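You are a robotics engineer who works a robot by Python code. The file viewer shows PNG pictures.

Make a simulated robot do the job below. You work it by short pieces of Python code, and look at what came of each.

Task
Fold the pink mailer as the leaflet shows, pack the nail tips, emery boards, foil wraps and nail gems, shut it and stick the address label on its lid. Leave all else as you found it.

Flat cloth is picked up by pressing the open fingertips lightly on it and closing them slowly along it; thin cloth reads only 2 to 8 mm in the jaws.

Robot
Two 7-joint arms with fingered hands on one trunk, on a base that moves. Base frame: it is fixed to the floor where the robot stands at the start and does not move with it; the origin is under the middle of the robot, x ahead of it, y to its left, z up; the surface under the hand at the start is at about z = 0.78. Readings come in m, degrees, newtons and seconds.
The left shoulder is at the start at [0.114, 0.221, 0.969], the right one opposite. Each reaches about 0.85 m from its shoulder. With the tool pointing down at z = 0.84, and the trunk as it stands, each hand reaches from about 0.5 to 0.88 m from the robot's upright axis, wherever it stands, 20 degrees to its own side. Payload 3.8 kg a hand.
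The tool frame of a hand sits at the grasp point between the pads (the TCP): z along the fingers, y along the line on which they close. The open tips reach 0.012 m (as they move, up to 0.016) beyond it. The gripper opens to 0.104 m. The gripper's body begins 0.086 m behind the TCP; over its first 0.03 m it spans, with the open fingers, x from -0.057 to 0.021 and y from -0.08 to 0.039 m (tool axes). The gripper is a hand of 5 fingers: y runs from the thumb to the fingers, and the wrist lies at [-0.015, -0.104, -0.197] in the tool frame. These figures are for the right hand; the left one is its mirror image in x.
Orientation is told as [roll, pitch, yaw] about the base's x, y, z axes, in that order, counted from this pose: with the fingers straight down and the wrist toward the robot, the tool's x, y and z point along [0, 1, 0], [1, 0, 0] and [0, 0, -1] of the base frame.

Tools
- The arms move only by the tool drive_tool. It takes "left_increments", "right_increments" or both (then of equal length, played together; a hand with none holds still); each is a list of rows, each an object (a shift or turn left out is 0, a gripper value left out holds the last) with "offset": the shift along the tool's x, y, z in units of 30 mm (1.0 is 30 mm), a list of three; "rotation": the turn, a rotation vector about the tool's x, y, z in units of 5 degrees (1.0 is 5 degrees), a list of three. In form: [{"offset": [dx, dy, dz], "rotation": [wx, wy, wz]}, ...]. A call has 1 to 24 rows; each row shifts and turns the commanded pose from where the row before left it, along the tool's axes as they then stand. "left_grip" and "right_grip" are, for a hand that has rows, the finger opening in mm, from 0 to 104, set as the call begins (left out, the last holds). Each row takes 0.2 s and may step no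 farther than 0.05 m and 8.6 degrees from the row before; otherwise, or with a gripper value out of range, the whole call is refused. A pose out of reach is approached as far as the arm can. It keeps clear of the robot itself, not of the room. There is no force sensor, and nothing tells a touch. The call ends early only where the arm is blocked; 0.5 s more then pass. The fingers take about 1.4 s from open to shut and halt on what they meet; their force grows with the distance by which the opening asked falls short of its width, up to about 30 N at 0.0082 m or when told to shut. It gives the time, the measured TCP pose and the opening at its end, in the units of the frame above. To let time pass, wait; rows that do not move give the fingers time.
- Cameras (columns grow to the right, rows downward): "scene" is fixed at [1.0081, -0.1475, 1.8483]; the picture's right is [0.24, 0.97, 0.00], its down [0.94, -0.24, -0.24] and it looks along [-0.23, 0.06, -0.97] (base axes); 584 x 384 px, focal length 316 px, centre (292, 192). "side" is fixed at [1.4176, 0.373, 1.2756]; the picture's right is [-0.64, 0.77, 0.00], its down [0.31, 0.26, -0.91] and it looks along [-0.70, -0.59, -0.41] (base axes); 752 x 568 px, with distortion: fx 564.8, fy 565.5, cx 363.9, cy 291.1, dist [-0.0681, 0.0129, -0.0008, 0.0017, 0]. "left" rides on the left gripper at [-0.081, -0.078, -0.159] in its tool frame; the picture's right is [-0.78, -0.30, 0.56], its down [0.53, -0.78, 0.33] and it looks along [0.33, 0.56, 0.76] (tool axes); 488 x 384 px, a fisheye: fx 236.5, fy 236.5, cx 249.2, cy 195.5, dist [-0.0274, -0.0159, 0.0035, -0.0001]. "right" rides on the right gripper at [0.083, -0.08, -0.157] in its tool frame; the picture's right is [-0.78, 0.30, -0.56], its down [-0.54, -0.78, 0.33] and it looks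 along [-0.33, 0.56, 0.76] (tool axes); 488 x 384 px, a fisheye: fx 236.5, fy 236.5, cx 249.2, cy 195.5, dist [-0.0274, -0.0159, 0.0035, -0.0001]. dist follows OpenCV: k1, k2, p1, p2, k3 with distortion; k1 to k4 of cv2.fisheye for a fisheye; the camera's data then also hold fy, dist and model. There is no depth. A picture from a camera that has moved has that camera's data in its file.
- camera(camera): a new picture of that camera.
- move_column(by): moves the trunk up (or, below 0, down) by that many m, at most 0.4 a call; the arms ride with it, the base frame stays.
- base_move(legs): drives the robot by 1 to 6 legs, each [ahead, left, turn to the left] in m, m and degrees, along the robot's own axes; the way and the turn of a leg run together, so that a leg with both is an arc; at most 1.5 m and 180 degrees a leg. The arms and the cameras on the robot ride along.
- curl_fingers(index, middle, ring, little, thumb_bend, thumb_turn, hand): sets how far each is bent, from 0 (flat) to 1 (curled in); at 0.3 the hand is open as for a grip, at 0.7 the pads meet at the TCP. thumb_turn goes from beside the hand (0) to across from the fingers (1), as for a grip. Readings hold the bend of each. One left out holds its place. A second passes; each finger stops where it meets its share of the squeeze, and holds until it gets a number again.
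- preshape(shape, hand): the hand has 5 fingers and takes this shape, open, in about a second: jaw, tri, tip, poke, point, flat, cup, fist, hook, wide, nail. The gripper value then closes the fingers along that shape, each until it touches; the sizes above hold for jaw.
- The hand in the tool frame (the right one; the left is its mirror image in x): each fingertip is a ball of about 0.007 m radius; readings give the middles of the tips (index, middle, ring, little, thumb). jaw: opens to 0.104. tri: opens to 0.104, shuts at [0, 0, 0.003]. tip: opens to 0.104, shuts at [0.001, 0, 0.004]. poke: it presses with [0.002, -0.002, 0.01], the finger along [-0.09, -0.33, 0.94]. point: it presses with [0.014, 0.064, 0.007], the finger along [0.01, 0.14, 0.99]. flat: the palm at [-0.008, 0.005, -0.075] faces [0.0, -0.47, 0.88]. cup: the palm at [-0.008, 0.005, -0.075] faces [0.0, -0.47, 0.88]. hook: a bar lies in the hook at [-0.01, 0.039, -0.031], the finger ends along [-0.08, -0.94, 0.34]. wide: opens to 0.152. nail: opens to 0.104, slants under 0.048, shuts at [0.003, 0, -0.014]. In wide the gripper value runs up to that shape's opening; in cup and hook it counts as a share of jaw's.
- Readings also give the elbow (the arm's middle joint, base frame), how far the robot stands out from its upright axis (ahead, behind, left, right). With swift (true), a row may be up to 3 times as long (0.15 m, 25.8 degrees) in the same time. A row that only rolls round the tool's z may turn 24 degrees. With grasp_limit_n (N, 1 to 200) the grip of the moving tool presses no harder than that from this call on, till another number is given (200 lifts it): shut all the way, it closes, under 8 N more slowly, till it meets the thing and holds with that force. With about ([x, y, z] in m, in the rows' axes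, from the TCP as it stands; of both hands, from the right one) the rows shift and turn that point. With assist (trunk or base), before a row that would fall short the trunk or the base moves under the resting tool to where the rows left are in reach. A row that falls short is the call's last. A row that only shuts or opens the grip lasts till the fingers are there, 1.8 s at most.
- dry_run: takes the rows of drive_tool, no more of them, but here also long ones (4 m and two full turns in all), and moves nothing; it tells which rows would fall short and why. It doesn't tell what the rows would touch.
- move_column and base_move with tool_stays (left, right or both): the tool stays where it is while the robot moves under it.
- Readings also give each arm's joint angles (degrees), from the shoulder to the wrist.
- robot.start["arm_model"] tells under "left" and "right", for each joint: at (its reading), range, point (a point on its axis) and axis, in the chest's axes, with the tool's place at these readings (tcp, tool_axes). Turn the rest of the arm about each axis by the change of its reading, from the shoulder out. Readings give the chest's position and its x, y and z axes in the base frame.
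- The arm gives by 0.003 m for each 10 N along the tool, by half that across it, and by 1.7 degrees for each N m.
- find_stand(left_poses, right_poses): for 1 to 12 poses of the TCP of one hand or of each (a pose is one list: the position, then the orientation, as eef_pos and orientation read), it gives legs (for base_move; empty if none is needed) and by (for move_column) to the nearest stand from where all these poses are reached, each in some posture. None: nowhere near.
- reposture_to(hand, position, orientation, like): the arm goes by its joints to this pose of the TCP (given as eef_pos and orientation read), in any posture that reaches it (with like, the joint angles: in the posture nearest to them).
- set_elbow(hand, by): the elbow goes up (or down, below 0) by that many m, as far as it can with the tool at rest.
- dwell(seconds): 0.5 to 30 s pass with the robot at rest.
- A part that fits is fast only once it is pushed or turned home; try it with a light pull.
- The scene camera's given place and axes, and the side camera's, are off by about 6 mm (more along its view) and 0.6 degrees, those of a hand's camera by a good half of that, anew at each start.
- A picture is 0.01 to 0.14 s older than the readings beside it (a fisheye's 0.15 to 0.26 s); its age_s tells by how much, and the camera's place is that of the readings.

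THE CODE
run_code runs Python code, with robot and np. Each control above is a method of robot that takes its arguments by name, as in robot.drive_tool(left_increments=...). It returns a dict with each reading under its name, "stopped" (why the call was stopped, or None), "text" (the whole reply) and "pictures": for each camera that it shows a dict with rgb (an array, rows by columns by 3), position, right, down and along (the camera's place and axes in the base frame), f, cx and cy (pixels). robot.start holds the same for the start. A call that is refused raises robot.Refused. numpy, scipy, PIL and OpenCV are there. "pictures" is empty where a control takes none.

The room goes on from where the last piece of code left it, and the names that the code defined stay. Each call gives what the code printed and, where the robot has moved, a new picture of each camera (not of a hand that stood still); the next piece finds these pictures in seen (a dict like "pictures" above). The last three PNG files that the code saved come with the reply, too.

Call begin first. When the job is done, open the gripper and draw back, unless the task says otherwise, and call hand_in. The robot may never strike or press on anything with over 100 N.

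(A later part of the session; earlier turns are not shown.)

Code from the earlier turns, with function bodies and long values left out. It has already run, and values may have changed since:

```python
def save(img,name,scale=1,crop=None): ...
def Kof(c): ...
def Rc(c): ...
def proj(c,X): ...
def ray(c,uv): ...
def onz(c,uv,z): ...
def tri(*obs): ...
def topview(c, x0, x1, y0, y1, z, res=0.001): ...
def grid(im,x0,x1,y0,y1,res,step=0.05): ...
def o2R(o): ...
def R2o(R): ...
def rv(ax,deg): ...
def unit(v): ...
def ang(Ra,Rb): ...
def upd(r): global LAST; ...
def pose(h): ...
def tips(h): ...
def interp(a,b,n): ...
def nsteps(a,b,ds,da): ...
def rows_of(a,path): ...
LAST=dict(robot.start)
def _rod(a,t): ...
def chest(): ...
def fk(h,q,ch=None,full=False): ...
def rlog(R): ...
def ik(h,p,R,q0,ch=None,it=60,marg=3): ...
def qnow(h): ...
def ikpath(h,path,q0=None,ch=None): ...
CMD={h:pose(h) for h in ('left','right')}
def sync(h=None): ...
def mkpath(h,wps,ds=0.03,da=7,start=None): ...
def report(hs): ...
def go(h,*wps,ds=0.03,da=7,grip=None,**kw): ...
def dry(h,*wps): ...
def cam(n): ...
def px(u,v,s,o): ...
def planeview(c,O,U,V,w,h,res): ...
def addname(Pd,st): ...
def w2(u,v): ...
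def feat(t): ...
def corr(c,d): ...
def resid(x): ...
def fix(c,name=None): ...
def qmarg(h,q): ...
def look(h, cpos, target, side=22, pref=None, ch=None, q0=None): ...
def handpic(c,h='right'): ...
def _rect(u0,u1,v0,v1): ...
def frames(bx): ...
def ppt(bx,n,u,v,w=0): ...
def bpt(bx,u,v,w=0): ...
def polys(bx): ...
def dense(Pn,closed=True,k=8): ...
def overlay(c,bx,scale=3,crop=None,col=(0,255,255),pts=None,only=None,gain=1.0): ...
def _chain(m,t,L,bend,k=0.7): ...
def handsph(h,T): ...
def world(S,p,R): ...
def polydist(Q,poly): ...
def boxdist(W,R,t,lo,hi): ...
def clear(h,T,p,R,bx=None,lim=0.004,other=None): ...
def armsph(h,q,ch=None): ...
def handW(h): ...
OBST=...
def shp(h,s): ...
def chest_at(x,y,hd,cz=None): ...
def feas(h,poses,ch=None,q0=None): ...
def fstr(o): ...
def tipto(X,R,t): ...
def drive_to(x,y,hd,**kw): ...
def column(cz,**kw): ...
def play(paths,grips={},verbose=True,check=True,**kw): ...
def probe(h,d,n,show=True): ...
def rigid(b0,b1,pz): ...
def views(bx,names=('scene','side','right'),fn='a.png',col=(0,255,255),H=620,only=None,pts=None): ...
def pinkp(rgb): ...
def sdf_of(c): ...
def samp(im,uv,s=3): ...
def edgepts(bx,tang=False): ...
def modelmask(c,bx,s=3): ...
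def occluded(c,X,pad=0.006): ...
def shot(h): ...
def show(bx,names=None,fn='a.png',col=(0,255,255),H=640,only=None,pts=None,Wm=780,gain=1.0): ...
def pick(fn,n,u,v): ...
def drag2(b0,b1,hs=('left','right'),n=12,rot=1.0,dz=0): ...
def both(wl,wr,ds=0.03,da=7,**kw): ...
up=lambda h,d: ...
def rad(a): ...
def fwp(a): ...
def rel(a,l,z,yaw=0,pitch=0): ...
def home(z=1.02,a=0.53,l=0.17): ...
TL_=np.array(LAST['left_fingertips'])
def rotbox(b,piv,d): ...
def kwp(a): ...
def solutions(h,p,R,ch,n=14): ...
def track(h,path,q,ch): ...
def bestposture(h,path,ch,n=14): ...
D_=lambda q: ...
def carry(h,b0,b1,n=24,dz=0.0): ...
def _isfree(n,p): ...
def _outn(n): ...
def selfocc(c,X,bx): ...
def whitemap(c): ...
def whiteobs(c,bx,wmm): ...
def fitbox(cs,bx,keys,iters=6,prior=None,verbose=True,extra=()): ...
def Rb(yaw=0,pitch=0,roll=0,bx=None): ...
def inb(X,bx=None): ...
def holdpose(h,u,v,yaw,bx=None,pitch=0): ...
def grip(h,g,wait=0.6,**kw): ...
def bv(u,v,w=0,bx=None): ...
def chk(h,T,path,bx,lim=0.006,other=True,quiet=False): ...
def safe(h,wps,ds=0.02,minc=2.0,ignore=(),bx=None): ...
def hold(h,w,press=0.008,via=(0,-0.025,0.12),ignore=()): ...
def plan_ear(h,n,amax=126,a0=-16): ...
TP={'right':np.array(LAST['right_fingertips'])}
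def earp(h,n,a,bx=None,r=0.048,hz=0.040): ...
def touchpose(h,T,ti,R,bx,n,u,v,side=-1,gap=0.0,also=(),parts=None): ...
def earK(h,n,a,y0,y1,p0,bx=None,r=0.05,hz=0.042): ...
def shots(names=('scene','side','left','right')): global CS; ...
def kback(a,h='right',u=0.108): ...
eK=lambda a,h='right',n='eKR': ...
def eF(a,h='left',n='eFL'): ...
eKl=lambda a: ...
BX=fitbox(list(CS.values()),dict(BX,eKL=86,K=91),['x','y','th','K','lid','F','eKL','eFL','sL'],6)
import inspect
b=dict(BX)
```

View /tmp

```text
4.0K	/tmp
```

```python
b=fitbox(list(CS.values()),BX,['x','y','th','F','K','lid','eFL','eKL','eFR','eKR','sL'],iters=8)
print(b)
show(b,['left','right'],'s.png')
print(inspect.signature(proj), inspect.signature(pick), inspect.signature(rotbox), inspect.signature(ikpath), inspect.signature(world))
S=handsph('left',shp('left','jaw')); print(len(S[0]),S[1]); print(np.round(S[0],3))
```

```text
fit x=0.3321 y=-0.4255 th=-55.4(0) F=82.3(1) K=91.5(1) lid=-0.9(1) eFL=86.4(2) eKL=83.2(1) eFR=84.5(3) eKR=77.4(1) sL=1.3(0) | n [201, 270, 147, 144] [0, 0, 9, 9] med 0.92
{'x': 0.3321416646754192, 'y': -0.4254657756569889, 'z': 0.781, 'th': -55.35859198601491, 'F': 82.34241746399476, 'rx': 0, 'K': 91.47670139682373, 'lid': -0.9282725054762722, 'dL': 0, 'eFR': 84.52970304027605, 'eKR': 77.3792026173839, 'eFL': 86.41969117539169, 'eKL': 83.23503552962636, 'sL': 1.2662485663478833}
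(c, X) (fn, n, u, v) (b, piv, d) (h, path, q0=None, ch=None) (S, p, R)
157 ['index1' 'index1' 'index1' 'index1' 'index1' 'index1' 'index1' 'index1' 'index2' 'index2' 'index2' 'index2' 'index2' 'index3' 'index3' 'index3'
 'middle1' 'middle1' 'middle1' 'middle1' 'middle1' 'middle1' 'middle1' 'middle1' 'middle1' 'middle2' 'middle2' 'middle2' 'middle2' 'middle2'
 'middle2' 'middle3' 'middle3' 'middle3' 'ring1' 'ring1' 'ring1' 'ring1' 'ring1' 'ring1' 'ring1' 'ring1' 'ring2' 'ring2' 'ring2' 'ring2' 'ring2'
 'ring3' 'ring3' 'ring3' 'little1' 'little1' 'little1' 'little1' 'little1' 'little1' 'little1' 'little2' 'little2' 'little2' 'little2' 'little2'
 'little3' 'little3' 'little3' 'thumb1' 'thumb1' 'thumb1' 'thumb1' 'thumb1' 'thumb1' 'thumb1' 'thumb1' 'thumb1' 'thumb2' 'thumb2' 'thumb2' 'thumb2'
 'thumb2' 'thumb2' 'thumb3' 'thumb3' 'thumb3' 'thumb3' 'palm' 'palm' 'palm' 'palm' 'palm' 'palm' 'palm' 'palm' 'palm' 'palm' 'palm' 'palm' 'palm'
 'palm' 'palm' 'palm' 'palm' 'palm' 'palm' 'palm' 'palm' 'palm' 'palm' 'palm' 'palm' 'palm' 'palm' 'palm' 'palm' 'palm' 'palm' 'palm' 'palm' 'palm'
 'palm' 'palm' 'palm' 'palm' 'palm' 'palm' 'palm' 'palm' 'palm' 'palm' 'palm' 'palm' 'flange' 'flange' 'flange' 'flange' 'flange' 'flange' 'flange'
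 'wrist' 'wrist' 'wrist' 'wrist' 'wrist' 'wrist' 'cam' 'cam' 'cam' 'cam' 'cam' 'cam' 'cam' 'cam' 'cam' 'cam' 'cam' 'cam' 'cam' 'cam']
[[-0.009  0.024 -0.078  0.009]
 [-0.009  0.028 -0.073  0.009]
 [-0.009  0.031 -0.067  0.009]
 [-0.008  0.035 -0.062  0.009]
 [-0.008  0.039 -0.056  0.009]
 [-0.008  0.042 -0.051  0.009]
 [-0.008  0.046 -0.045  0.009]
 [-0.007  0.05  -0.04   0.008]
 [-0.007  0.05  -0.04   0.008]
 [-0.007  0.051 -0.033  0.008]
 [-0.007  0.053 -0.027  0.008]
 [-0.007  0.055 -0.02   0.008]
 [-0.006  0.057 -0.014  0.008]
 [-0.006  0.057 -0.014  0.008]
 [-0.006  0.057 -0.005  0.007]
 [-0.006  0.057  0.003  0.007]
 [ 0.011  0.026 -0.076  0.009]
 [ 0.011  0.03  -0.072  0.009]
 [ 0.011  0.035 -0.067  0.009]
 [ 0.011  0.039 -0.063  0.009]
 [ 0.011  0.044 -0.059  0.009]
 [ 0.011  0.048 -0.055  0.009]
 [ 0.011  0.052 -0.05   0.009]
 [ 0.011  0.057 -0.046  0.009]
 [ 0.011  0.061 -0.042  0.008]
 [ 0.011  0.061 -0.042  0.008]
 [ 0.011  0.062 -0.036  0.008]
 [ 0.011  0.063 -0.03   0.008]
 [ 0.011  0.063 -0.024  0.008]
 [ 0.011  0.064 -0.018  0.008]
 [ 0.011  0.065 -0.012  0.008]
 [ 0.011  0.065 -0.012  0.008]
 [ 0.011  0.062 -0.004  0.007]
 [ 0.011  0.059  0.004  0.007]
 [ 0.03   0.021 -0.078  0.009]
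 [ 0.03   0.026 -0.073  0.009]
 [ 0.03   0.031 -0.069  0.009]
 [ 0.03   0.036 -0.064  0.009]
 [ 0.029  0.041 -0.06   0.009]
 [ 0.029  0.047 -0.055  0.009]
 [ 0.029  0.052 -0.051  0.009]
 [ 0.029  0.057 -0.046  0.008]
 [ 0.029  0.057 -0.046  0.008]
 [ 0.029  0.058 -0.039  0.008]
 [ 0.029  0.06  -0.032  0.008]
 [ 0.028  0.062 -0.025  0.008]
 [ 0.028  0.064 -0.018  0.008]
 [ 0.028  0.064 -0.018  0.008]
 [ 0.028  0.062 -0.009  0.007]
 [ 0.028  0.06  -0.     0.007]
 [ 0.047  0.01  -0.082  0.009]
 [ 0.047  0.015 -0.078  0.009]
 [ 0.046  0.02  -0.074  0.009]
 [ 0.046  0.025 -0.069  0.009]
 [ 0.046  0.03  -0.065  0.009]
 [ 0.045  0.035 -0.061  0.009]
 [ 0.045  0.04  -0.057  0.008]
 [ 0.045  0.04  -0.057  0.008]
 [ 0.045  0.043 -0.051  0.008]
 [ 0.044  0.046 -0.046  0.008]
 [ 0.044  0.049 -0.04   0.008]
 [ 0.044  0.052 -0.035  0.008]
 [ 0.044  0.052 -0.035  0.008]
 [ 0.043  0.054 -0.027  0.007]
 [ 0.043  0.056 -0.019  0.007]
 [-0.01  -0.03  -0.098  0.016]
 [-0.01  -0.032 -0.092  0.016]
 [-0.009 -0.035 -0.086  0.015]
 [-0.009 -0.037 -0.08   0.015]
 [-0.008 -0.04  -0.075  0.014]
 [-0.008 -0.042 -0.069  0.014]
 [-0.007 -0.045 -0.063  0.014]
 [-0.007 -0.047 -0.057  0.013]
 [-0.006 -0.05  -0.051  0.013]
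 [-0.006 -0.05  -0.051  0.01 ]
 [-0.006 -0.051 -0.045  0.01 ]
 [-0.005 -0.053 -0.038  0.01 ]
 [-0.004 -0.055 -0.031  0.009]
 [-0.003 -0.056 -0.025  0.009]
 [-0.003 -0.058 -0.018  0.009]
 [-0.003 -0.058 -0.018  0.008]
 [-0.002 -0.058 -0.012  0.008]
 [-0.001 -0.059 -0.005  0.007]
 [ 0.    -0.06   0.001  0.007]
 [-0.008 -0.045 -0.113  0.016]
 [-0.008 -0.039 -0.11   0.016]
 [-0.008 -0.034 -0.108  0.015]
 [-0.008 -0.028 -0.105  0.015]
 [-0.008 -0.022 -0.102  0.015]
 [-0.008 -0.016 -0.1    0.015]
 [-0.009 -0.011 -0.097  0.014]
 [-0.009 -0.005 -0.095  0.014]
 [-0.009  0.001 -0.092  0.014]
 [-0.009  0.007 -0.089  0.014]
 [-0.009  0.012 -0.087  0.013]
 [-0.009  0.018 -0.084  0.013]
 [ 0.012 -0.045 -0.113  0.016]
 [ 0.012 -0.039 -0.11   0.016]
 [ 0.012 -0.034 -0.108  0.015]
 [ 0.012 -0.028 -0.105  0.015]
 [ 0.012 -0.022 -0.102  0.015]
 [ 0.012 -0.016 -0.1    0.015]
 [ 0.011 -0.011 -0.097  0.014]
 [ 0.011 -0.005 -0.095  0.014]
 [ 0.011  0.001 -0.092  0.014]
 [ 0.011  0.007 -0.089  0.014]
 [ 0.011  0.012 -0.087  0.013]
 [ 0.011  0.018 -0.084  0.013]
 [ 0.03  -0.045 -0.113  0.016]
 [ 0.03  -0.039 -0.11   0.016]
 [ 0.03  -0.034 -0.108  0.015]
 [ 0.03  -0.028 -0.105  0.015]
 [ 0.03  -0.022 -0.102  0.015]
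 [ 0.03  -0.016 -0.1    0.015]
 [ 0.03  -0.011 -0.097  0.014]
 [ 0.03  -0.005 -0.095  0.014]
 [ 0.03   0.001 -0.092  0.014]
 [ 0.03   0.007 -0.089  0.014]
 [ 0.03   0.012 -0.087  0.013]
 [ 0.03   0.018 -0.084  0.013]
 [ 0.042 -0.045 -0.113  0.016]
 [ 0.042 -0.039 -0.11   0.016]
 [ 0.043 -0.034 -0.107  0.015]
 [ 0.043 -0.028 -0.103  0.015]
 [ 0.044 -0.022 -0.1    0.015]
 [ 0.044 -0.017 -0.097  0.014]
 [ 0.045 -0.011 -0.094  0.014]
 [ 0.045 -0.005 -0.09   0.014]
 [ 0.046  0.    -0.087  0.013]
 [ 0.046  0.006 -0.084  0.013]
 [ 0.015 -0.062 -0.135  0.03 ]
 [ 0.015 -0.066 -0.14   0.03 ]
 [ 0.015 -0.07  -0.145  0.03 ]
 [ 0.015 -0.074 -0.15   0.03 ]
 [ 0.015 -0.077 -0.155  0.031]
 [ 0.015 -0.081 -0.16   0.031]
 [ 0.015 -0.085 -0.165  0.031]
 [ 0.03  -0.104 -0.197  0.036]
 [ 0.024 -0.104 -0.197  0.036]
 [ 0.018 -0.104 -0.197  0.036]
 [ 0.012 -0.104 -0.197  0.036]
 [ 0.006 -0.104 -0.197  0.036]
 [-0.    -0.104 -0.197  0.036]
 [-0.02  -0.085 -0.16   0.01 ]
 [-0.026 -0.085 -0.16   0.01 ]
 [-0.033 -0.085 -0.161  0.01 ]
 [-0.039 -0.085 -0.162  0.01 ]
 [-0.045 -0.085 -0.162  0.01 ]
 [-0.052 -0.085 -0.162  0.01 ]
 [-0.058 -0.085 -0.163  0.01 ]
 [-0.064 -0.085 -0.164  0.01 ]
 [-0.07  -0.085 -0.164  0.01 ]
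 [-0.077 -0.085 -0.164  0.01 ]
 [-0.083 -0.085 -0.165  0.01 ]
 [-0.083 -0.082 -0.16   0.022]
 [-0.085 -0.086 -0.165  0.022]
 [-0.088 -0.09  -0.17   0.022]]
at 540 s; pictures: s.png
```

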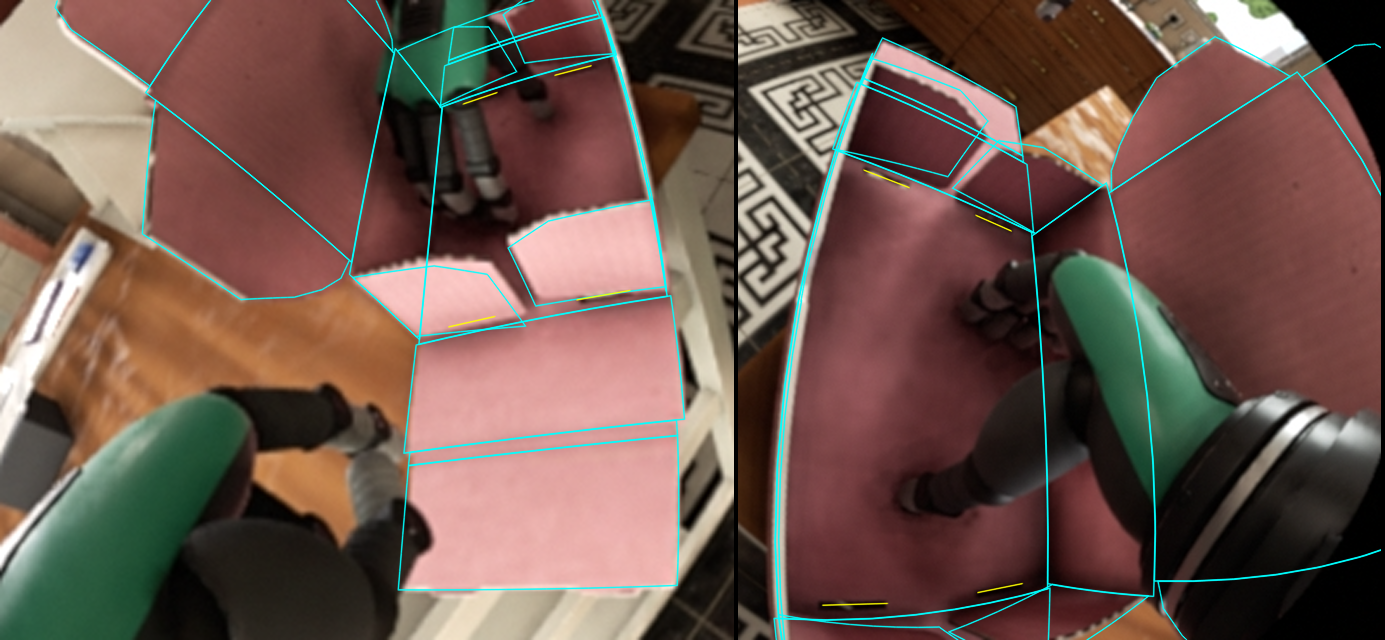

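```python
BX.update(x=b['x'],y=b['y'],th=b['th'],K=91.3,F=83,lid=-0.7,eKL=90,sL=1.3)
print(LAST['right_fingertips'],shp('right','jaw'))
def jawT(h,g):
    T0=shp(h,'jaw').copy(); Ts=np.array([[0.006,0.007,0.004],[-0.011,0.007,0.004],[-0.027,0.008,0],[-0.042,0.01,-0.012],[0,-0.008,0.003]])*([1,1,1] if h=='right' else [-1,1,1])
    a=g/104.; return Ts+(T0-Ts)*a
for g in (40,60,80):
    T=jawT('right',g)
    for yaw in (90,70,45,20,0):
        for u,v in ((0.05,0.0),(0.06,0.0),(0.05,-0.01)):
            R=Rb(yaw); p=bpt(BX,u,v); p[2]=0.786
            S=handsph('right',T); c=clear('right',S,p,R,bx=BX,lim=0.01)
            c={k:x for k,x in c.items() if k not in('base','table')}
            W=world(S[0],p,R); Q=np.array([inb(w[:3]) for w in W]); 
            o=feas('right',[(p,R)],q0=np.radians(LAST['right_joint angles']))
            print(g,yaw,u,v,'umin %.3f'%(Q[:,0]-W[:,3]).min(),c,'err %.3f'%o[-1][1],np.round(np.degrees(o[-1][0])).astype(int))
```

```text
[[0.0067, 0.0509, 0.0047], [-0.0097, 0.0484, 0.0037], [-0.0273, 0.0521, 0.0001], [-0.0438, 0.0519, -0.0153], [-0.0001, -0.0543, 0.002]] [[ 0.0057  0.0574  0.0033]
 [-0.0111  0.0587  0.0044]
 [-0.0279  0.0601 -0.0003]
 [-0.0428  0.0562 -0.0188]
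 [-0.0001 -0.0597  0.0014]]
40 90 0.05 0.0 umin -0.010 {'dR': ('wrist', 6.0)} err 0.000 [ 61  23 -49  54  85 -78 -78]
40 90 0.06 0.0 umin -0.000 {'eFR': ('thumb1', 9.6), 'dR': ('wrist', 6.2)} err 0.000 [ 61  23 -49  54  86 -79 -79]
40 90 0.05 -0.01 umin -0.010 {} err 0.000 [ 59  25 -49  58  86 -78 -76]
40 70 0.05 0.0 umin -0.003 {} err 0.000 [ 52  28 -44  69  76 -69 -54]
40 70 0.06 0.0 umin 0.007 {} err 0.000 [ 52  29 -44  69  77 -69 -55]
40 70 0.05 -0.01 umin -0.003 {} err 0.000 [ 51  30 -44  72  76 -68 -53]
40 45 0.05 0.0 umin 0.006 {'K': ('little1', 7.3)} err 0.000 [ 47  33 -45  83  60 -59 -20]
40 45 0.06 0.0 umin 0.016 {'K': ('little1', 7.3)} err 0.000 [ 46  34 -45  83  61 -59 -21]
40 45 0.05 -0.01 umin 0.006 {} err 0.000 [ 45  34 -45  86  60 -59 -18]
40 20 0.05 0.0 umin -0.024 {'K': ('ring1', 9.3)} err 0.000 [ 43  33 -46  91  37 -60  17]
40 20 0.06 0.0 umin -0.014 {'K': ('ring1', 9.3)} err 0.000 [ 43  34 -46  91  38 -60  16]
40 20 0.05 -0.01 umin -0.024 {} err 0.000 [ 42  34 -46  94  36 -61  18]
40 0 0.05 0.0 umin -0.060 {} err 0.000 [ 42  29 -47  93  21 -69  41]
40 0 0.06 0.0 umin -0.050 {'eKR': ('little1', 7.2)} err 0.000 [ 41  30 -46  93  21 -69  40]
40 0 0.05 -0.01 umin -0.060 {} err 0.000 [ 40  30 -46  96  20 -70  42]
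60 90 0.05 0.0 umin -0.015 {'dR': ('wrist', 6.0)} err 0.000 [ 61  23 -49  54  85 -78 -78]
60 90 0.06 0.0 umin -0.005 {'eFR': ('thumb1', 4.8), 'eKR': ('thumb1', 6.7), 'dR': ('wrist', 6.2)} err 0.000 [ 61  23 -49  54  86 -79 -79]
60 90 0.05 -0.01 umin -0.015 {} err 0.000 [ 59  25 -49  58  86 -78 -76]
60 70 0.05 0.0 umin -0.008 {'K': ('little1', 9.6)} err 0.000 [ 52  28 -44  69  76 -69 -54]
60 70 0.06 0.0 umin 0.002 {'K': ('little1', 9.6), 'eFR': ('thumb1', 8.8)} err 0.000 [ 52  29 -44  69  77 -69 -55]
60 70 0.05 -0.01 umin -0.008 {} err 0.000 [ 51  30 -44  72  76 -68 -53]
60 45 0.05 0.0 umin 0.003 {'K': ('little2', 5.4)} err 0.000 [ 47  33 -45  83  60 -59 -20]
60 45 0.06 0.0 umin 0.013 {'K': ('little2', 5.4)} err 0.000 [ 46  34 -45  83  61 -59 -21]
60 45 0.05 -0.01 umin 0.003 {} err 0.000 [ 45  34 -45  86  60 -59 -18]
60 20 0.05 0.0 umin -0.024 {'K': ('ring1', 5.6)} err 0.000 [ 43  33 -46  91  37 -60  17]
60 20 0.06 0.0 umin -0.014 {'K': ('ring1', 5.6)} err 0.000 [ 43  34 -46  91  38 -60  16]
60 20 0.05 -0.01 umin -0.024 {} err 0.000 [ 42  34 -46  94  36 -61  18]
60 0 0.05 0.0 umin -0.060 {'K': ('middle1', 9.0)} err 0.000 [ 42  29 -47  93  21 -69  41]
60 0 0.06 0.0 umin -0.050 {'K': ('middle1', 9.0), 'eKR': ('little1', 7.0)} err 0.000 [ 41  30 -46  93  21 -69  40]
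60 0 0.05 -0.01 umin -0.060 {} err 0.000 [ 40  30 -46  96  20 -70  42]
80 90 0.05 0.0 umin -0.018 {'dR': ('wrist', 6.0)} err 0.000 [ 61  23 -49  54  85 -78 -78]
80 90 0.06 0.0 umin -0.008 {'eFR': ('thumb1', 2.5), 'eKR': ('thumb1', 4.5), 'sR': ('thumb3', 6.6), 'dR': ('wrist', 6.2)} err 0.000 [ 61  23 -49  54  86 -79 -79]
80 90 0.05 -0.01 umin -0.018 {} err 0.000 [ 59  25 -49  58  86 -78 -76]
80 70 0.05 0.0 umin -0.011 {'K': ('little2', 9.0)} err 0.000 [ 52  28 -44  69  76 -69 -54]
80 70 0.06 0.0 umin -0.001 {'K': ('little2', 9.0), 'eFR': ('thumb1', 6.2), 'sR': ('thumb3', 9.4)} err 0.000 [ 52  29 -44  69  77 -69 -55]
80 70 0.05 -0.01 umin -0.011 {} err 0.000 [ 51  30 -44  72  76 -68 -53]
80 45 0.05 0.0 umin 0.001 {'K': ('little2', 1.6), 'lid': ('little1', 8.3)} err 0.000 [ 47  33 -45  83  60 -59 -20]
80 45 0.06 0.0 umin 0.011 {'K': ('little2', 1.6), 'lid': ('little1', 8.3)} err 0.000 [ 46  34 -45  83  61 -59 -21]
80 45 0.05 -0.01 umin 0.001 {} err 0.000 [ 45  34 -45  86  60 -59 -18]
80 20 0.05 0.0 umin -0.024 {'K': ('ring1', 2.9)} err 0.000 [ 43  33 -46  91  37 -60  17]
80 20 0.06 0.0 umin -0.014 {'K': ('ring1', 2.9)} err 0.000 [ 43  34 -46  91  38 -60  16]
80 20 0.05 -0.01 umin -0.024 {'F': ('thumb2', 9.0)} err 0.000 [ 42  34 -46  94  36 -61  18]
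80 0 0.05 0.0 umin -0.060 {'K': ('middle1', 6.0)} err 0.000 [ 42  29 -47  93  21 -69  41]
80 0 0.06 0.0 umin -0.050 {'K': ('middle1', 6.0), 'eKR': ('little1', 6.8)} err 0.000 [ 41  30 -46  93  21 -69  40]
80 0 0.05 -0.01 umin -0.060 {'F': ('thumb2', 7.0)} err 0.000 [ 40  30 -46  96  20 -70  42]
at 540 s; pictures: none, as the robot has not moved
```

```python
go('right',up('right',0.022),ds=0.006)
grip('right',68,wait=0.8)
w=holdpose('right',0.06,-0.004,55)
safe('right',[(w[0]+[0,0,0.012],w[1])],ds=0.015)
go('right',(w[0]-[0,0,0.009],w[1]),ds=0.006)
print(w[0],CMD['right'][0],pose('right')[0],LAST['right_fingertips'])
shots(['scene','side','left','right'])
b=fitbox(list(CS.values()),BX,['x','y','th','F','K','lid','sL'],iters=6)
show(b,['left','right'],'s.png')
```

```text
right pos [ 0.3413 -0.4328  0.8049] ori [ -0.1  -0.5 104.4] err mm [-1.   0.6 -1.6] deg 0.3 open 0.089 q [ 53  25 -44  72  73 -70 -48]
right opening 0.0687 [[0.0064, 0.04, 0.0032], [-0.0115, 0.0407, 0.0044], [-0.0274, 0.0424, 0.0001], [-0.0434, 0.0425, -0.0124], [-0.0003, -0.0415, 0.0028]]
right 4 clear {'K': ('little2', 6.2, 0), 'lid': ('little1', 7.1, 0)} ik 0.0000 marg 48
  right pos [ 0.3607 -0.4787  0.805 ] ori [ 0.  -0.8 89.7] err mm [-2.3 -1.6 -0.3] deg 0.1 open 0.0688 q [ 47  34 -42  82  69 -64 -33]
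  right pos [ 0.3624 -0.4753  0.795 ] ori [-0.3 -0.6 89.8] err mm [-0.6  1.8 10.7] deg 0.4 open 0.0681 q [ 47  33 -42  80  68 -63 -35]
[ 0.363  -0.4771  0.7933] [ 0.363  -0.4771  0.7843] [ 0.3624 -0.4753  0.795 ] [[0.006, 0.0419, 0.0039], [-0.0115, 0.0407, 0.0044], [-0.0274, 0.0424, 0.0001], [-0.0434, 0.0425, -0.0124], [-0.0007, -0.0423, 0.0037]]
fit x=0.3307 y=-0.4260 th=-55.5(0) F=84.7(0) K=89.6(1) lid=1.1(1) sL=0.8(0) | n [194, 271, 169, 138] [0, 0, 7, 44] med 1.10
at 546 s; pictures: scene, right, side, s.png
```

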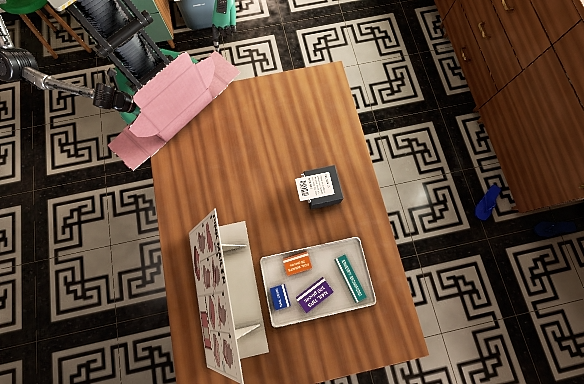

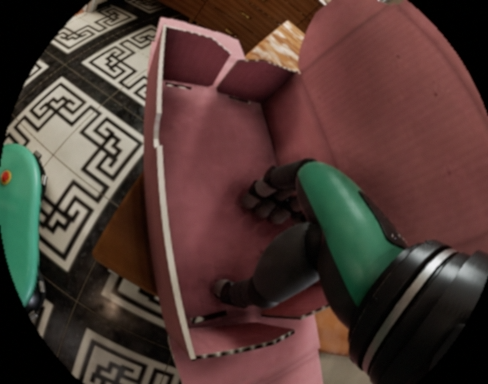

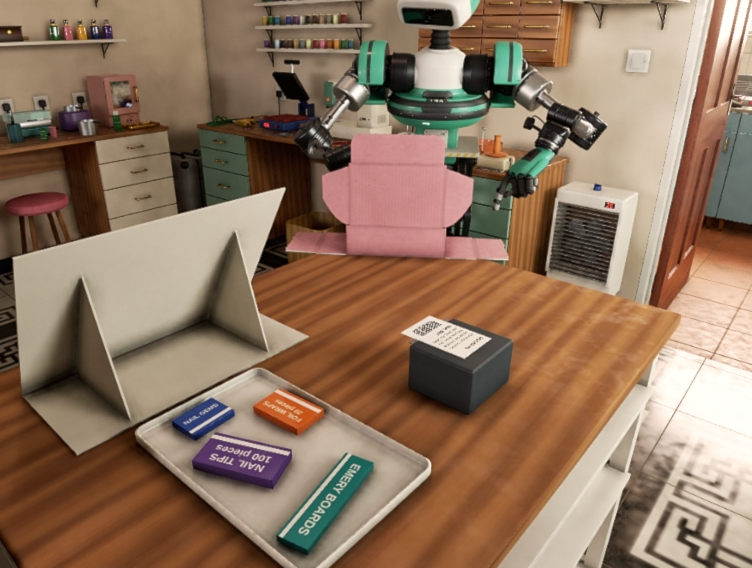

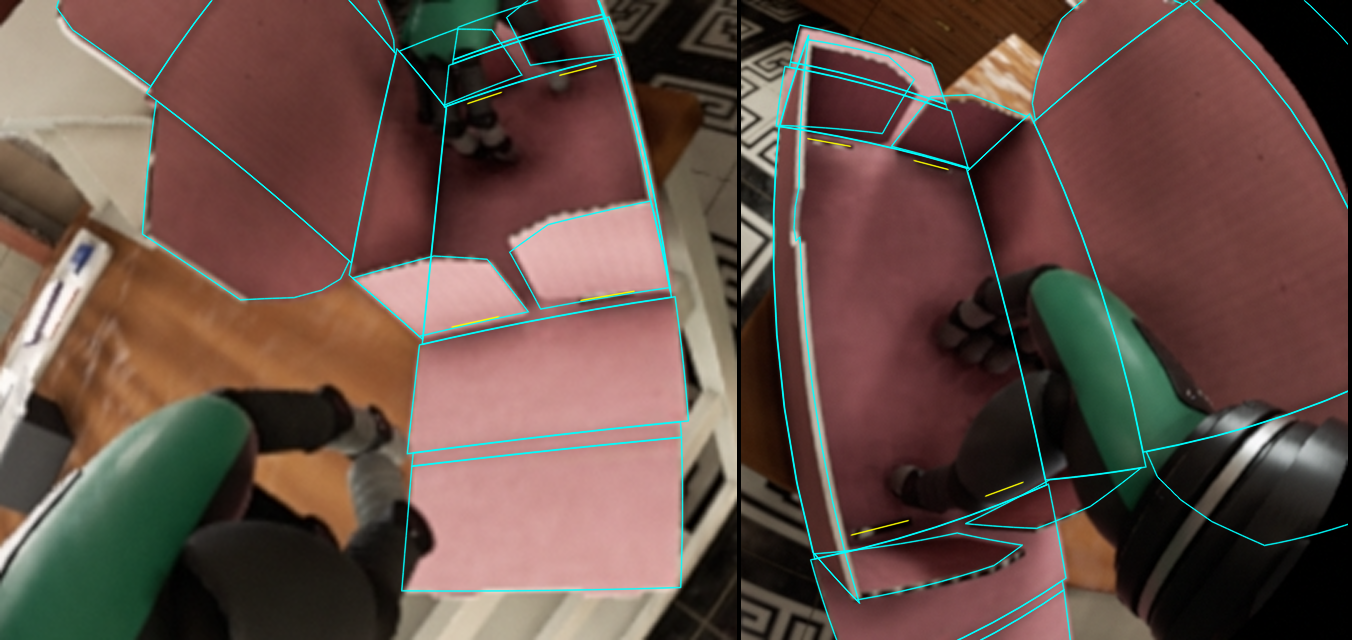

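```python
BX.update(x=(b['x']+BX['x'])/2,y=(b['y']+BX['y'])/2,th=-55.45,F=84,K=90.3,lid=0.3,sL=1)
R=Rb(-35,-25)
b1=dict(BX); b2=dict(BX,K=86)
w0=touchpose('left',TP['left'],0,R,b1,'lid',-0.065,0.165,side=1,gap=0.015)
w1=touchpose('left',TP['left'],0,R,b1,'lid',-0.065,0.165,side=1)
w2=touchpose('left',TP['left'],0,R,b2,'lid',-0.065,0.165,side=1)
print(inb(w1[0]+R@TP['left'][0]),inb(w2[0]+R@TP['left'][0]))
via=(CMD['left'][0]+[0,0,0.04]+bv(0.03,-0.04),R)
pth=mkpath('left',[via,(w0[0]+bv(-0.03,-0.03,0.03),R),w0],0.02)
chk('left',TP['left'],pth,BX,0.015)
chk('left',TP['left'],[w1,w2],[b1,b2],0.015)
```

```text
[-0.065   0.0675  0.0889] [-0.065   0.0741  0.0893]
left 17 clear {'lid': ('index3', 15.0, 16)} ik 0.0000 marg 21
left 2 clear {'K': ('index3', 9.0, 0), 'lid': ('index3', 0.0, 0), 'eKL': ('middle1', 15.0, 1)} ik 0.0000 marg 46
at 546 s; pictures: none, as the robot has not moved
```

```python
start=CMD['left']
play({'left':pth})
go('left',w1,w2,ds=0.006)
upd(robot.dwell(seconds=0.5))
shots(['scene','side','left','right'])
b=fitbox(list(CS.values()),BX,['x','y','th','F','K','lid'],iters=6)
go('left',w0,(w0[0]+bv(-0.03,-0.03,0.03),R),via,start,ds=0.025)
shots(['scene','side','left','right'])
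b=fitbox(list(CS.values()),BX,['x','y','th','F','K','lid','sL'],iters=6)
show(b,['left','right'],'s.png')
```

```text
left pos [ 0.2798 -0.3281  0.8435] ori [  0.1 -25.   -0.4] err mm [-1.1  0.1  0.5] deg 0.1 open 0.0 q [ 32  29 -39 102  26 -41  14]
  left pos [ 0.2977 -0.3156  0.8462] ori [  0.  -25.1  -0.4] err mm [-1.   0.3  2.7] deg 0.1 open 0.0 q [ 35  28 -40  97  28 -40  11]
fit x=0.3313 y=-0.4280 th=-55.7(0) F=84.9(0) K=86.8(1) lid=-1.9(2) | n [188, 274, 146, 131] [0, 0, 34, 41] med 1.00
  left pos [ 0.1563 -0.1828  0.8967] ori [ -0.1   4.8 -25.1] err mm [-0.4  0.6 -0.2] deg 0.4 open 0.0 q [ 53  48 -39  90  78 -76 -31]
fit x=0.3303 y=-0.4260 th=-55.6(0) F=84.8(0) K=85.7(1) lid=0.1(1) sL=1.1(0) | n [196, 270, 172, 146] [0, 0, 10, 39] med 1.03
at 557 s; pictures: scene, side, s.png
```

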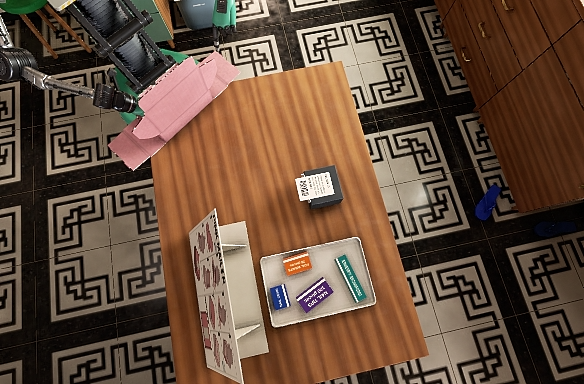

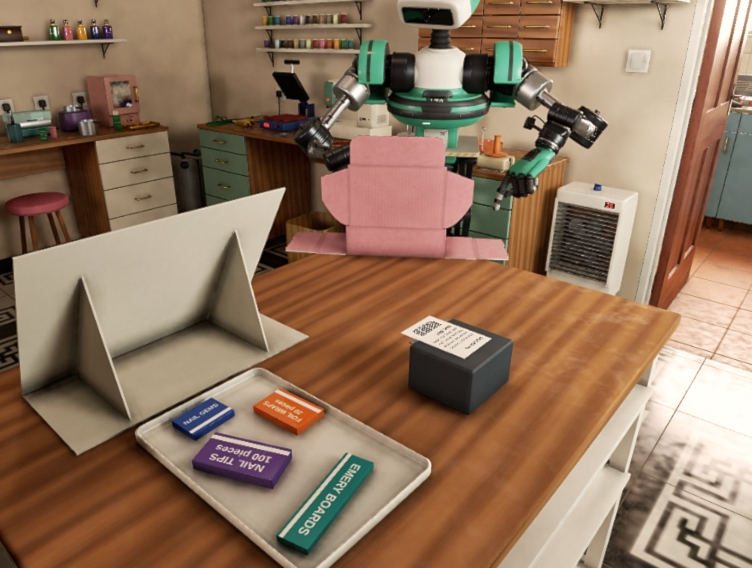

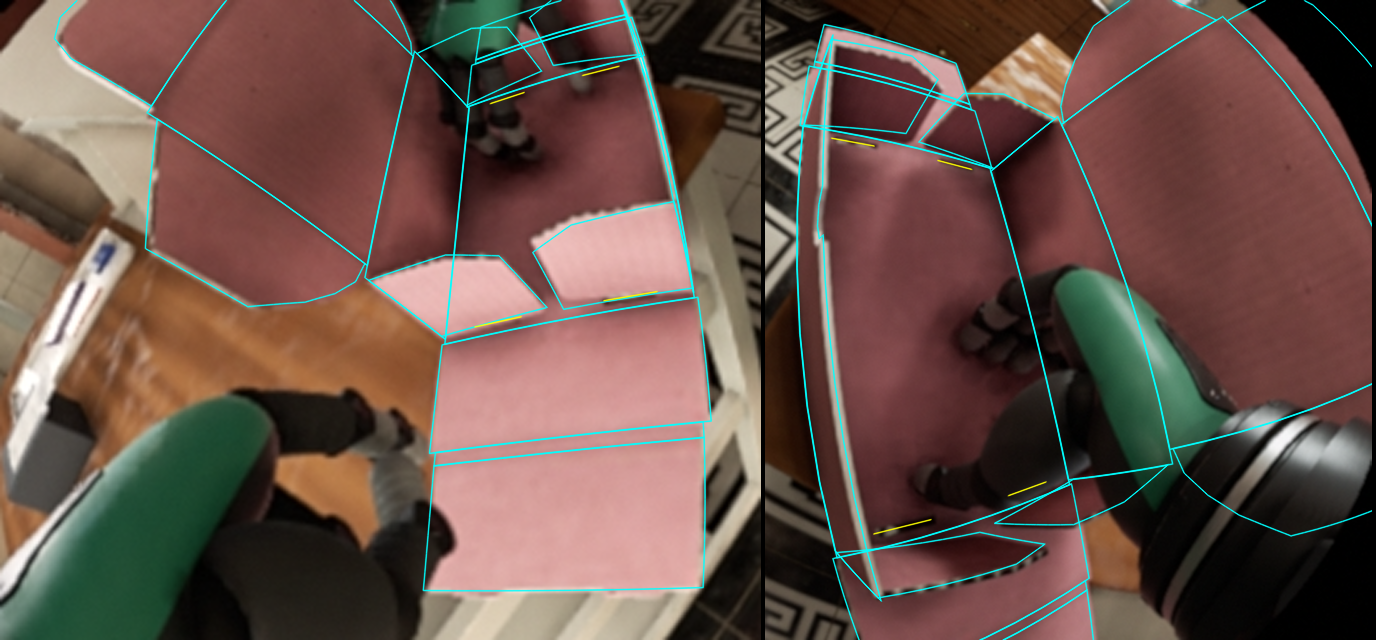

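```python
BX.update(x=0.3308,y=-0.426,th=-55.55,F=84.8,K=86,lid=0.1,sL=1)
TLf=np.array(TL_)
q0=np.radians(LAST['left_joint angles'])
def p1path(yaw,p0,p1,uf=-0.235,v=0.0,roll=0):
    out=[];bs=[]
    for s in (-8,0,15,30,45,60,75,88):
        k=np.clip(s/30,0,1)
        bb=dict(BX,sL=s,bL=12*k,iL=9*k); R=Rb(yaw,p0+(p1-p0)*np.clip(s/88,0,1),roll)
        out.append(touchpose('left',TLf,1,R,bb,'iL',uf,v,side=-1,also=('sL','bL'))); bs.append(bb)
    return out,bs
for yaw in (-90,-75,-60,-45,-30):
    for p0,p1 in ((-35,-20),(-25,-10)):
        P,bs=p1path(yaw,p0,p1)
        o=feas('left',P,q0=q0)
        print(yaw,p0,p1,fstr(o),np.round([inb(p+R@TLf[1]) for p,R in (P[1],P[-1])],3).tolist())
print('jaw')
for yaw in (-90,-80,-70):
    for pit in (-35,-23,0):
        P=[(bpt(BX,-0.25,0,0.09),Rb(yaw,pit)),(bpt(BX,-0.1,0,0.07),Rb(yaw,pit)),(bpt(BX,-0.118,0,0.03),Rb(yaw,pit))]
        o=feas('left',P,q0=q0); print(yaw,pit,fstr(o))
```

```text
-90 -35 -20 err 0.055 marg 18 q [  47   25  -25   25  107  -91 -119] [ 47  32 -32  69  98 -79 -77] [[-0.235, 0.0, -0.01], [-0.12, -0.0, 0.114]]
-90 -25 -10 err 0.029 marg 23 q [  50   25  -30   25  103  -86 -116] [ 54  36 -41  74  96 -78 -69] [[-0.235, 0.0, -0.018], [-0.12, -0.0, 0.114]]
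-75 -35 -20 err 0.000 marg 27 q [  39   24  -16   29  108  -79 -116] [ 31  35 -22  90  87 -67 -59] [[-0.235, 0.0, -0.01], [-0.12, -0.0, 0.114]]
-75 -25 -10 err 0.000 marg 43 q [  33   31  -22   49  105  -71 -103] [ 40  41 -32  93  84 -69 -49] [[-0.235, 0.0, -0.016], [-0.12, -0.0, 0.114]]
-60 -35 -20 err 0.000 marg 38 q [  16   27   -9   62  110  -59 -103] [ 19  35 -17 106  71 -57 -39] [[-0.235, 0.0, -0.01], [-0.122, -0.0, 0.114]]
-60 -25 -10 err 0.000 marg 36 q [ 15  36 -18  72 105 -50 -89] [ 30  44 -29 108  69 -61 -26] [[-0.235, 0.0, -0.019], [-0.122, -0.0, 0.114]]
-45 -35 -20 err 0.000 marg 26 q [  2  26  -8  80 109 -37 -96] [ 11  36 -18 118  48 -50 -13] [[-0.235, 0.0, -0.01], [-0.128, -0.0, 0.116]]
-45 -25 -10 err 0.000 marg 25 q [  5  41 -23  87 102 -26 -75] [ 27  47 -33 119  50 -56   3] [[-0.235, 0.0, -0.023], [-0.127, 0.0, 0.116]]
-30 -35 -20 err 0.000 marg 19 q [  5  44 -38  90  53   9 -16] [  3  22 -17 125  20 -56   2] [[-0.235, 0.0, -0.012], [-0.133, -0.0, 0.118]]
-30 -25 -10 err 0.000 marg 18 q [  1  42 -29  97  33  -9   1] [ 21  38 -31 126  27 -67  21] [[-0.235, 0.0, -0.024], [-0.133, -0.0, 0.118]]
jaw
-90 -35 err 0.000 marg 29 q [ 48  32 -26  57 112 -86 -88] [ 47  17 -28  53 102 -76 -90]
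-90 -23 err 0.000 marg 33 q [ 51  36 -34  65 107 -82 -80] [ 50  21 -38  60  97 -71 -79]
-90 0 err 0.000 marg 34 q [ 62  38 -49  73  92 -81 -65] [ 63  23 -59  65  87 -69 -60]
-80 -35 err 0.000 marg 40 q [ 39  35 -20  70 110 -75 -80] [ 38  19 -24  67  98 -65 -81]
-80 -23 err 0.000 marg 43 q [ 44  40 -30  75 104 -72 -71] [ 44  24 -36  71  92 -61 -68]
-80 0 err 0.000 marg 39 q [ 58  41 -46  79  88 -76 -54] [ 60  25 -58  71  81 -65 -47]
-70 -35 err 0.000 marg 45 q [ 30  38 -17  81 107 -63 -73] [ 31  22 -24  77  93 -53 -73]
-70 -23 err 0.000 marg 51 q [ 38  43 -27  85 100 -62 -61] [ 39  28 -37  80  86 -51 -56]
-70 0 err 0.000 marg 43 q [ 54  42 -43  85  82 -72 -42] [ 57  27 -56  77  73 -61 -33]
at 557 s; pictures: none, as the robot has not moved
```

```python
upd(robot.preshape(shape='flat',hand='left')); upd(robot.dwell(seconds=1.0)); sync_=None
TLf=np.array(LAST['left_fingertips']); print(TLf)
P,bs=p1path(-65,-35,-20)
R=P[0][1]
a=tipto(bpt(BX,-0.33,-0.02,0.07),R,TLf[1]); b_=tipto(bpt(BX,-0.32,-0.02,-0.028),R,TLf[1])
safe('left',[a,b_,P[0]],ds=0.025)
chk('left',TLf,P,bs,0.012)
shots(['scene','side','left','right'])
show(BX,['left','right'],'s.png')
```

```text
[[-0.012   0.0956 -0.0256]
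 [ 0.0102  0.1058 -0.0194]
 [ 0.0333  0.0968 -0.0241]
 [ 0.0539  0.0753 -0.035 ]
 [-0.0404  0.057  -0.0474]]
left 15 clear {} ik 0.0000 marg 36
  left pos [ 0.1289 -0.2061  0.6667] ori [  0.3 -35.2 -30.8] err mm [-1.1 -0.1 -0.3] deg 0.3 open 0.0 q [  24   30  -19   52  119  -63 -109]
left 8 clear {'iL': ('index1', 0.0, 0)} ik 0.0000 marg 43
at 563 s; pictures: scene, left, side, s.png
```

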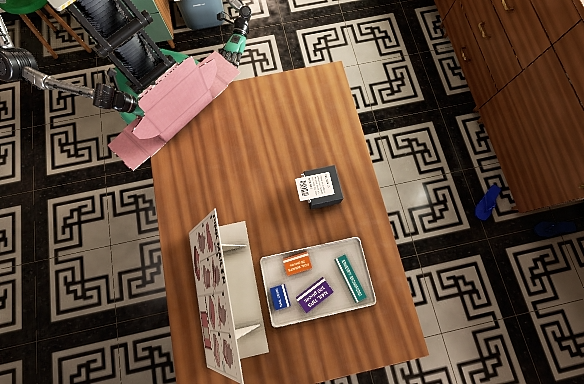

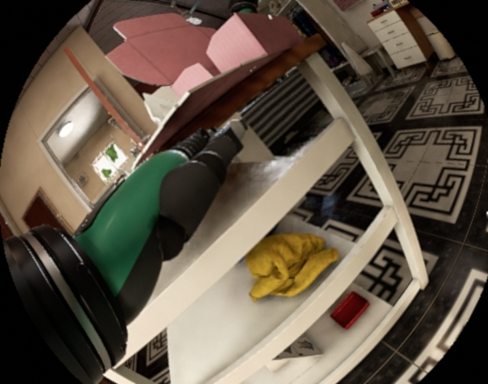

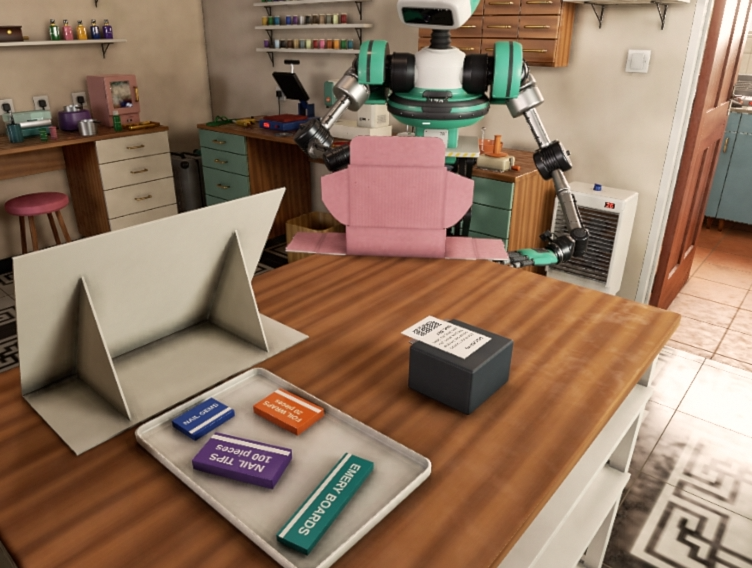

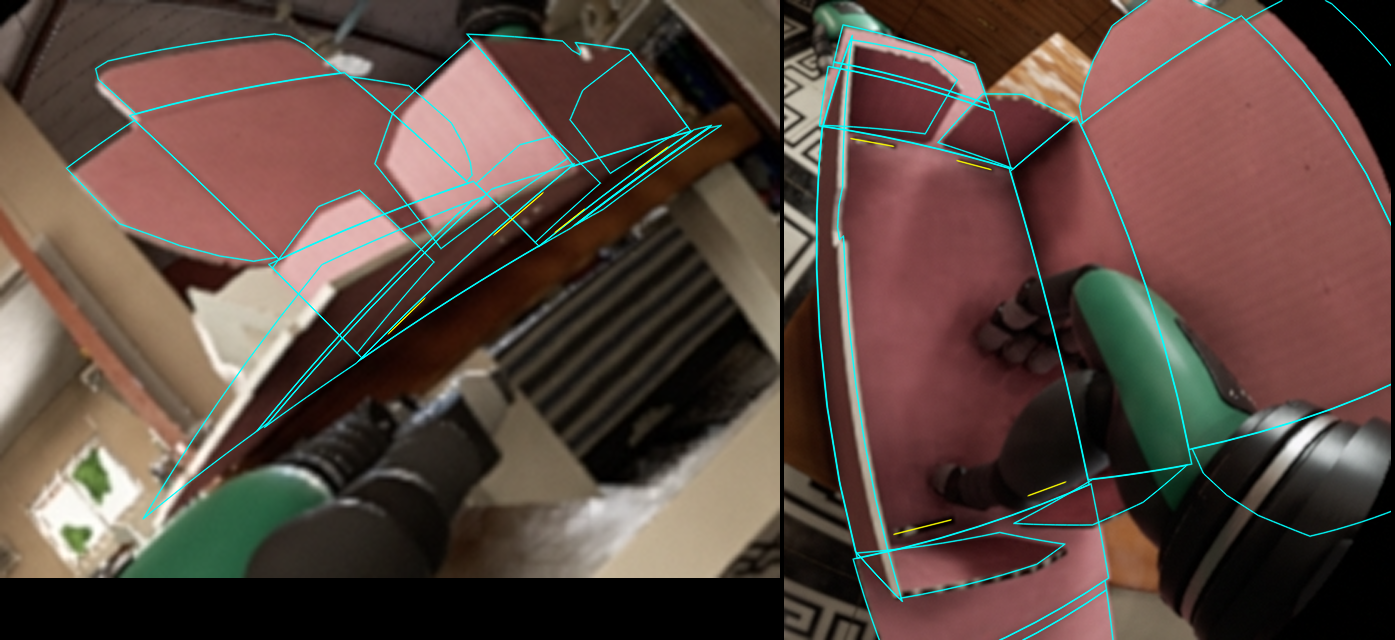

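```python
go('left',*P[1:6],ds=0.012)
shots(['scene','side','left','right'])
b=fitbox(list(CS.values()),bs[5],['x','y','th','sL','bL','iL'],iters=8)
show(b,['left','right'],'s.png')
```

```text
left pos [ 0.1496 -0.2472  0.8204] ori [  0.1 -24.9 -30.4] err mm [-2.1 -0.2  0. ] deg 0.2 open 0.0 q [ 23  51 -28  96 104 -46 -63]
fit x=0.3312 y=-0.4272 th=-55.9(0) sL=64.1(1) bL=20.6(15) iL=-14.6(16) | n [195, 238, 210, 125] [0, 0, 13, 43] med 1.19
at 568 s; pictures: scene, left, side, s.png
```

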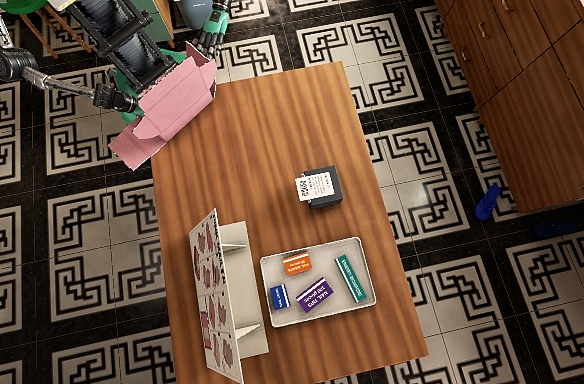

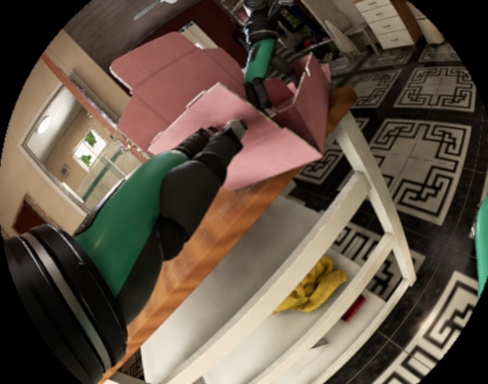

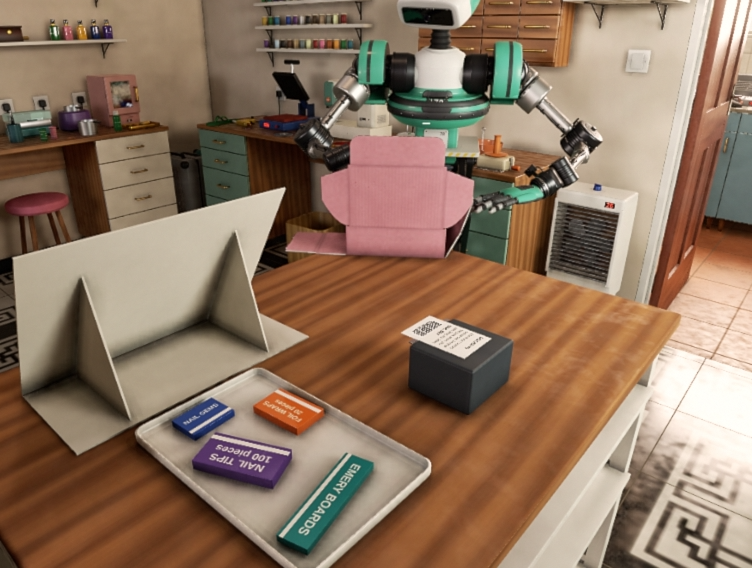

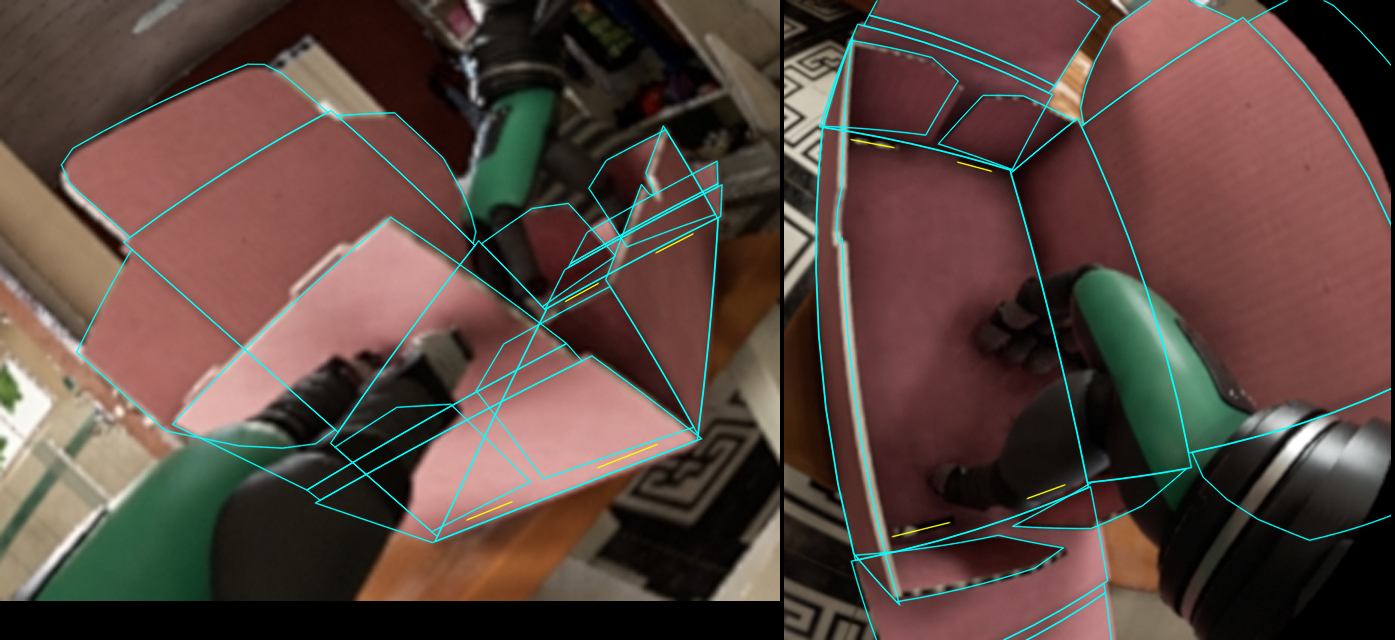

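```python
def sidepose(s,bb,ii,uf,yaw,pit,v=0.0):
    m=dict(BX,sL=s,bL=bb,iL=ii)
    return touchpose('left',TLf,1,Rb(yaw,pit),m,'iL',uf,v,side=-1,also=('sL','bL')),m
Q=[sidepose(78,4,3,-0.24,-68,-22),sidepose(89,5,4,-0.245,-70,-18),sidepose(90,19,16,-0.25,-70,-15)]
chk('left',TLf,[q[0] for q in Q],[q[1] for q in Q],0.012)
go('left',*[q[0] for q in Q],ds=0.008)
shots(['scene','side','left','right'])
b=fitbox(list(CS.values()),Q[-1][1],['x','y','th','sL','bL','iL','F','K'],iters=8)
show(b,['left','right'],'s.png')
```

```text
left 3 clear {'iL': ('middle3', 0.0, 0)} ik 0.0000 marg 46
  left pos [ 0.1888 -0.2965  0.8599] ori [  0.2 -15.4 -35.3] err mm [-1.3  0.1  1.5] deg 0.5 open 0.0002 q [ 40  46 -39  99  87 -55 -42]
fit x=0.3304 y=-0.4268 th=-55.7(0) sL=88.7(2) bL=37.5(16) iL=-9.2(17) F=84.9(0) K=85.8(0) | n [192, 225, 205, 121] [0, 0, 29, 42] med 1.10
at 572 s; pictures: scene, left, side, s.png
```

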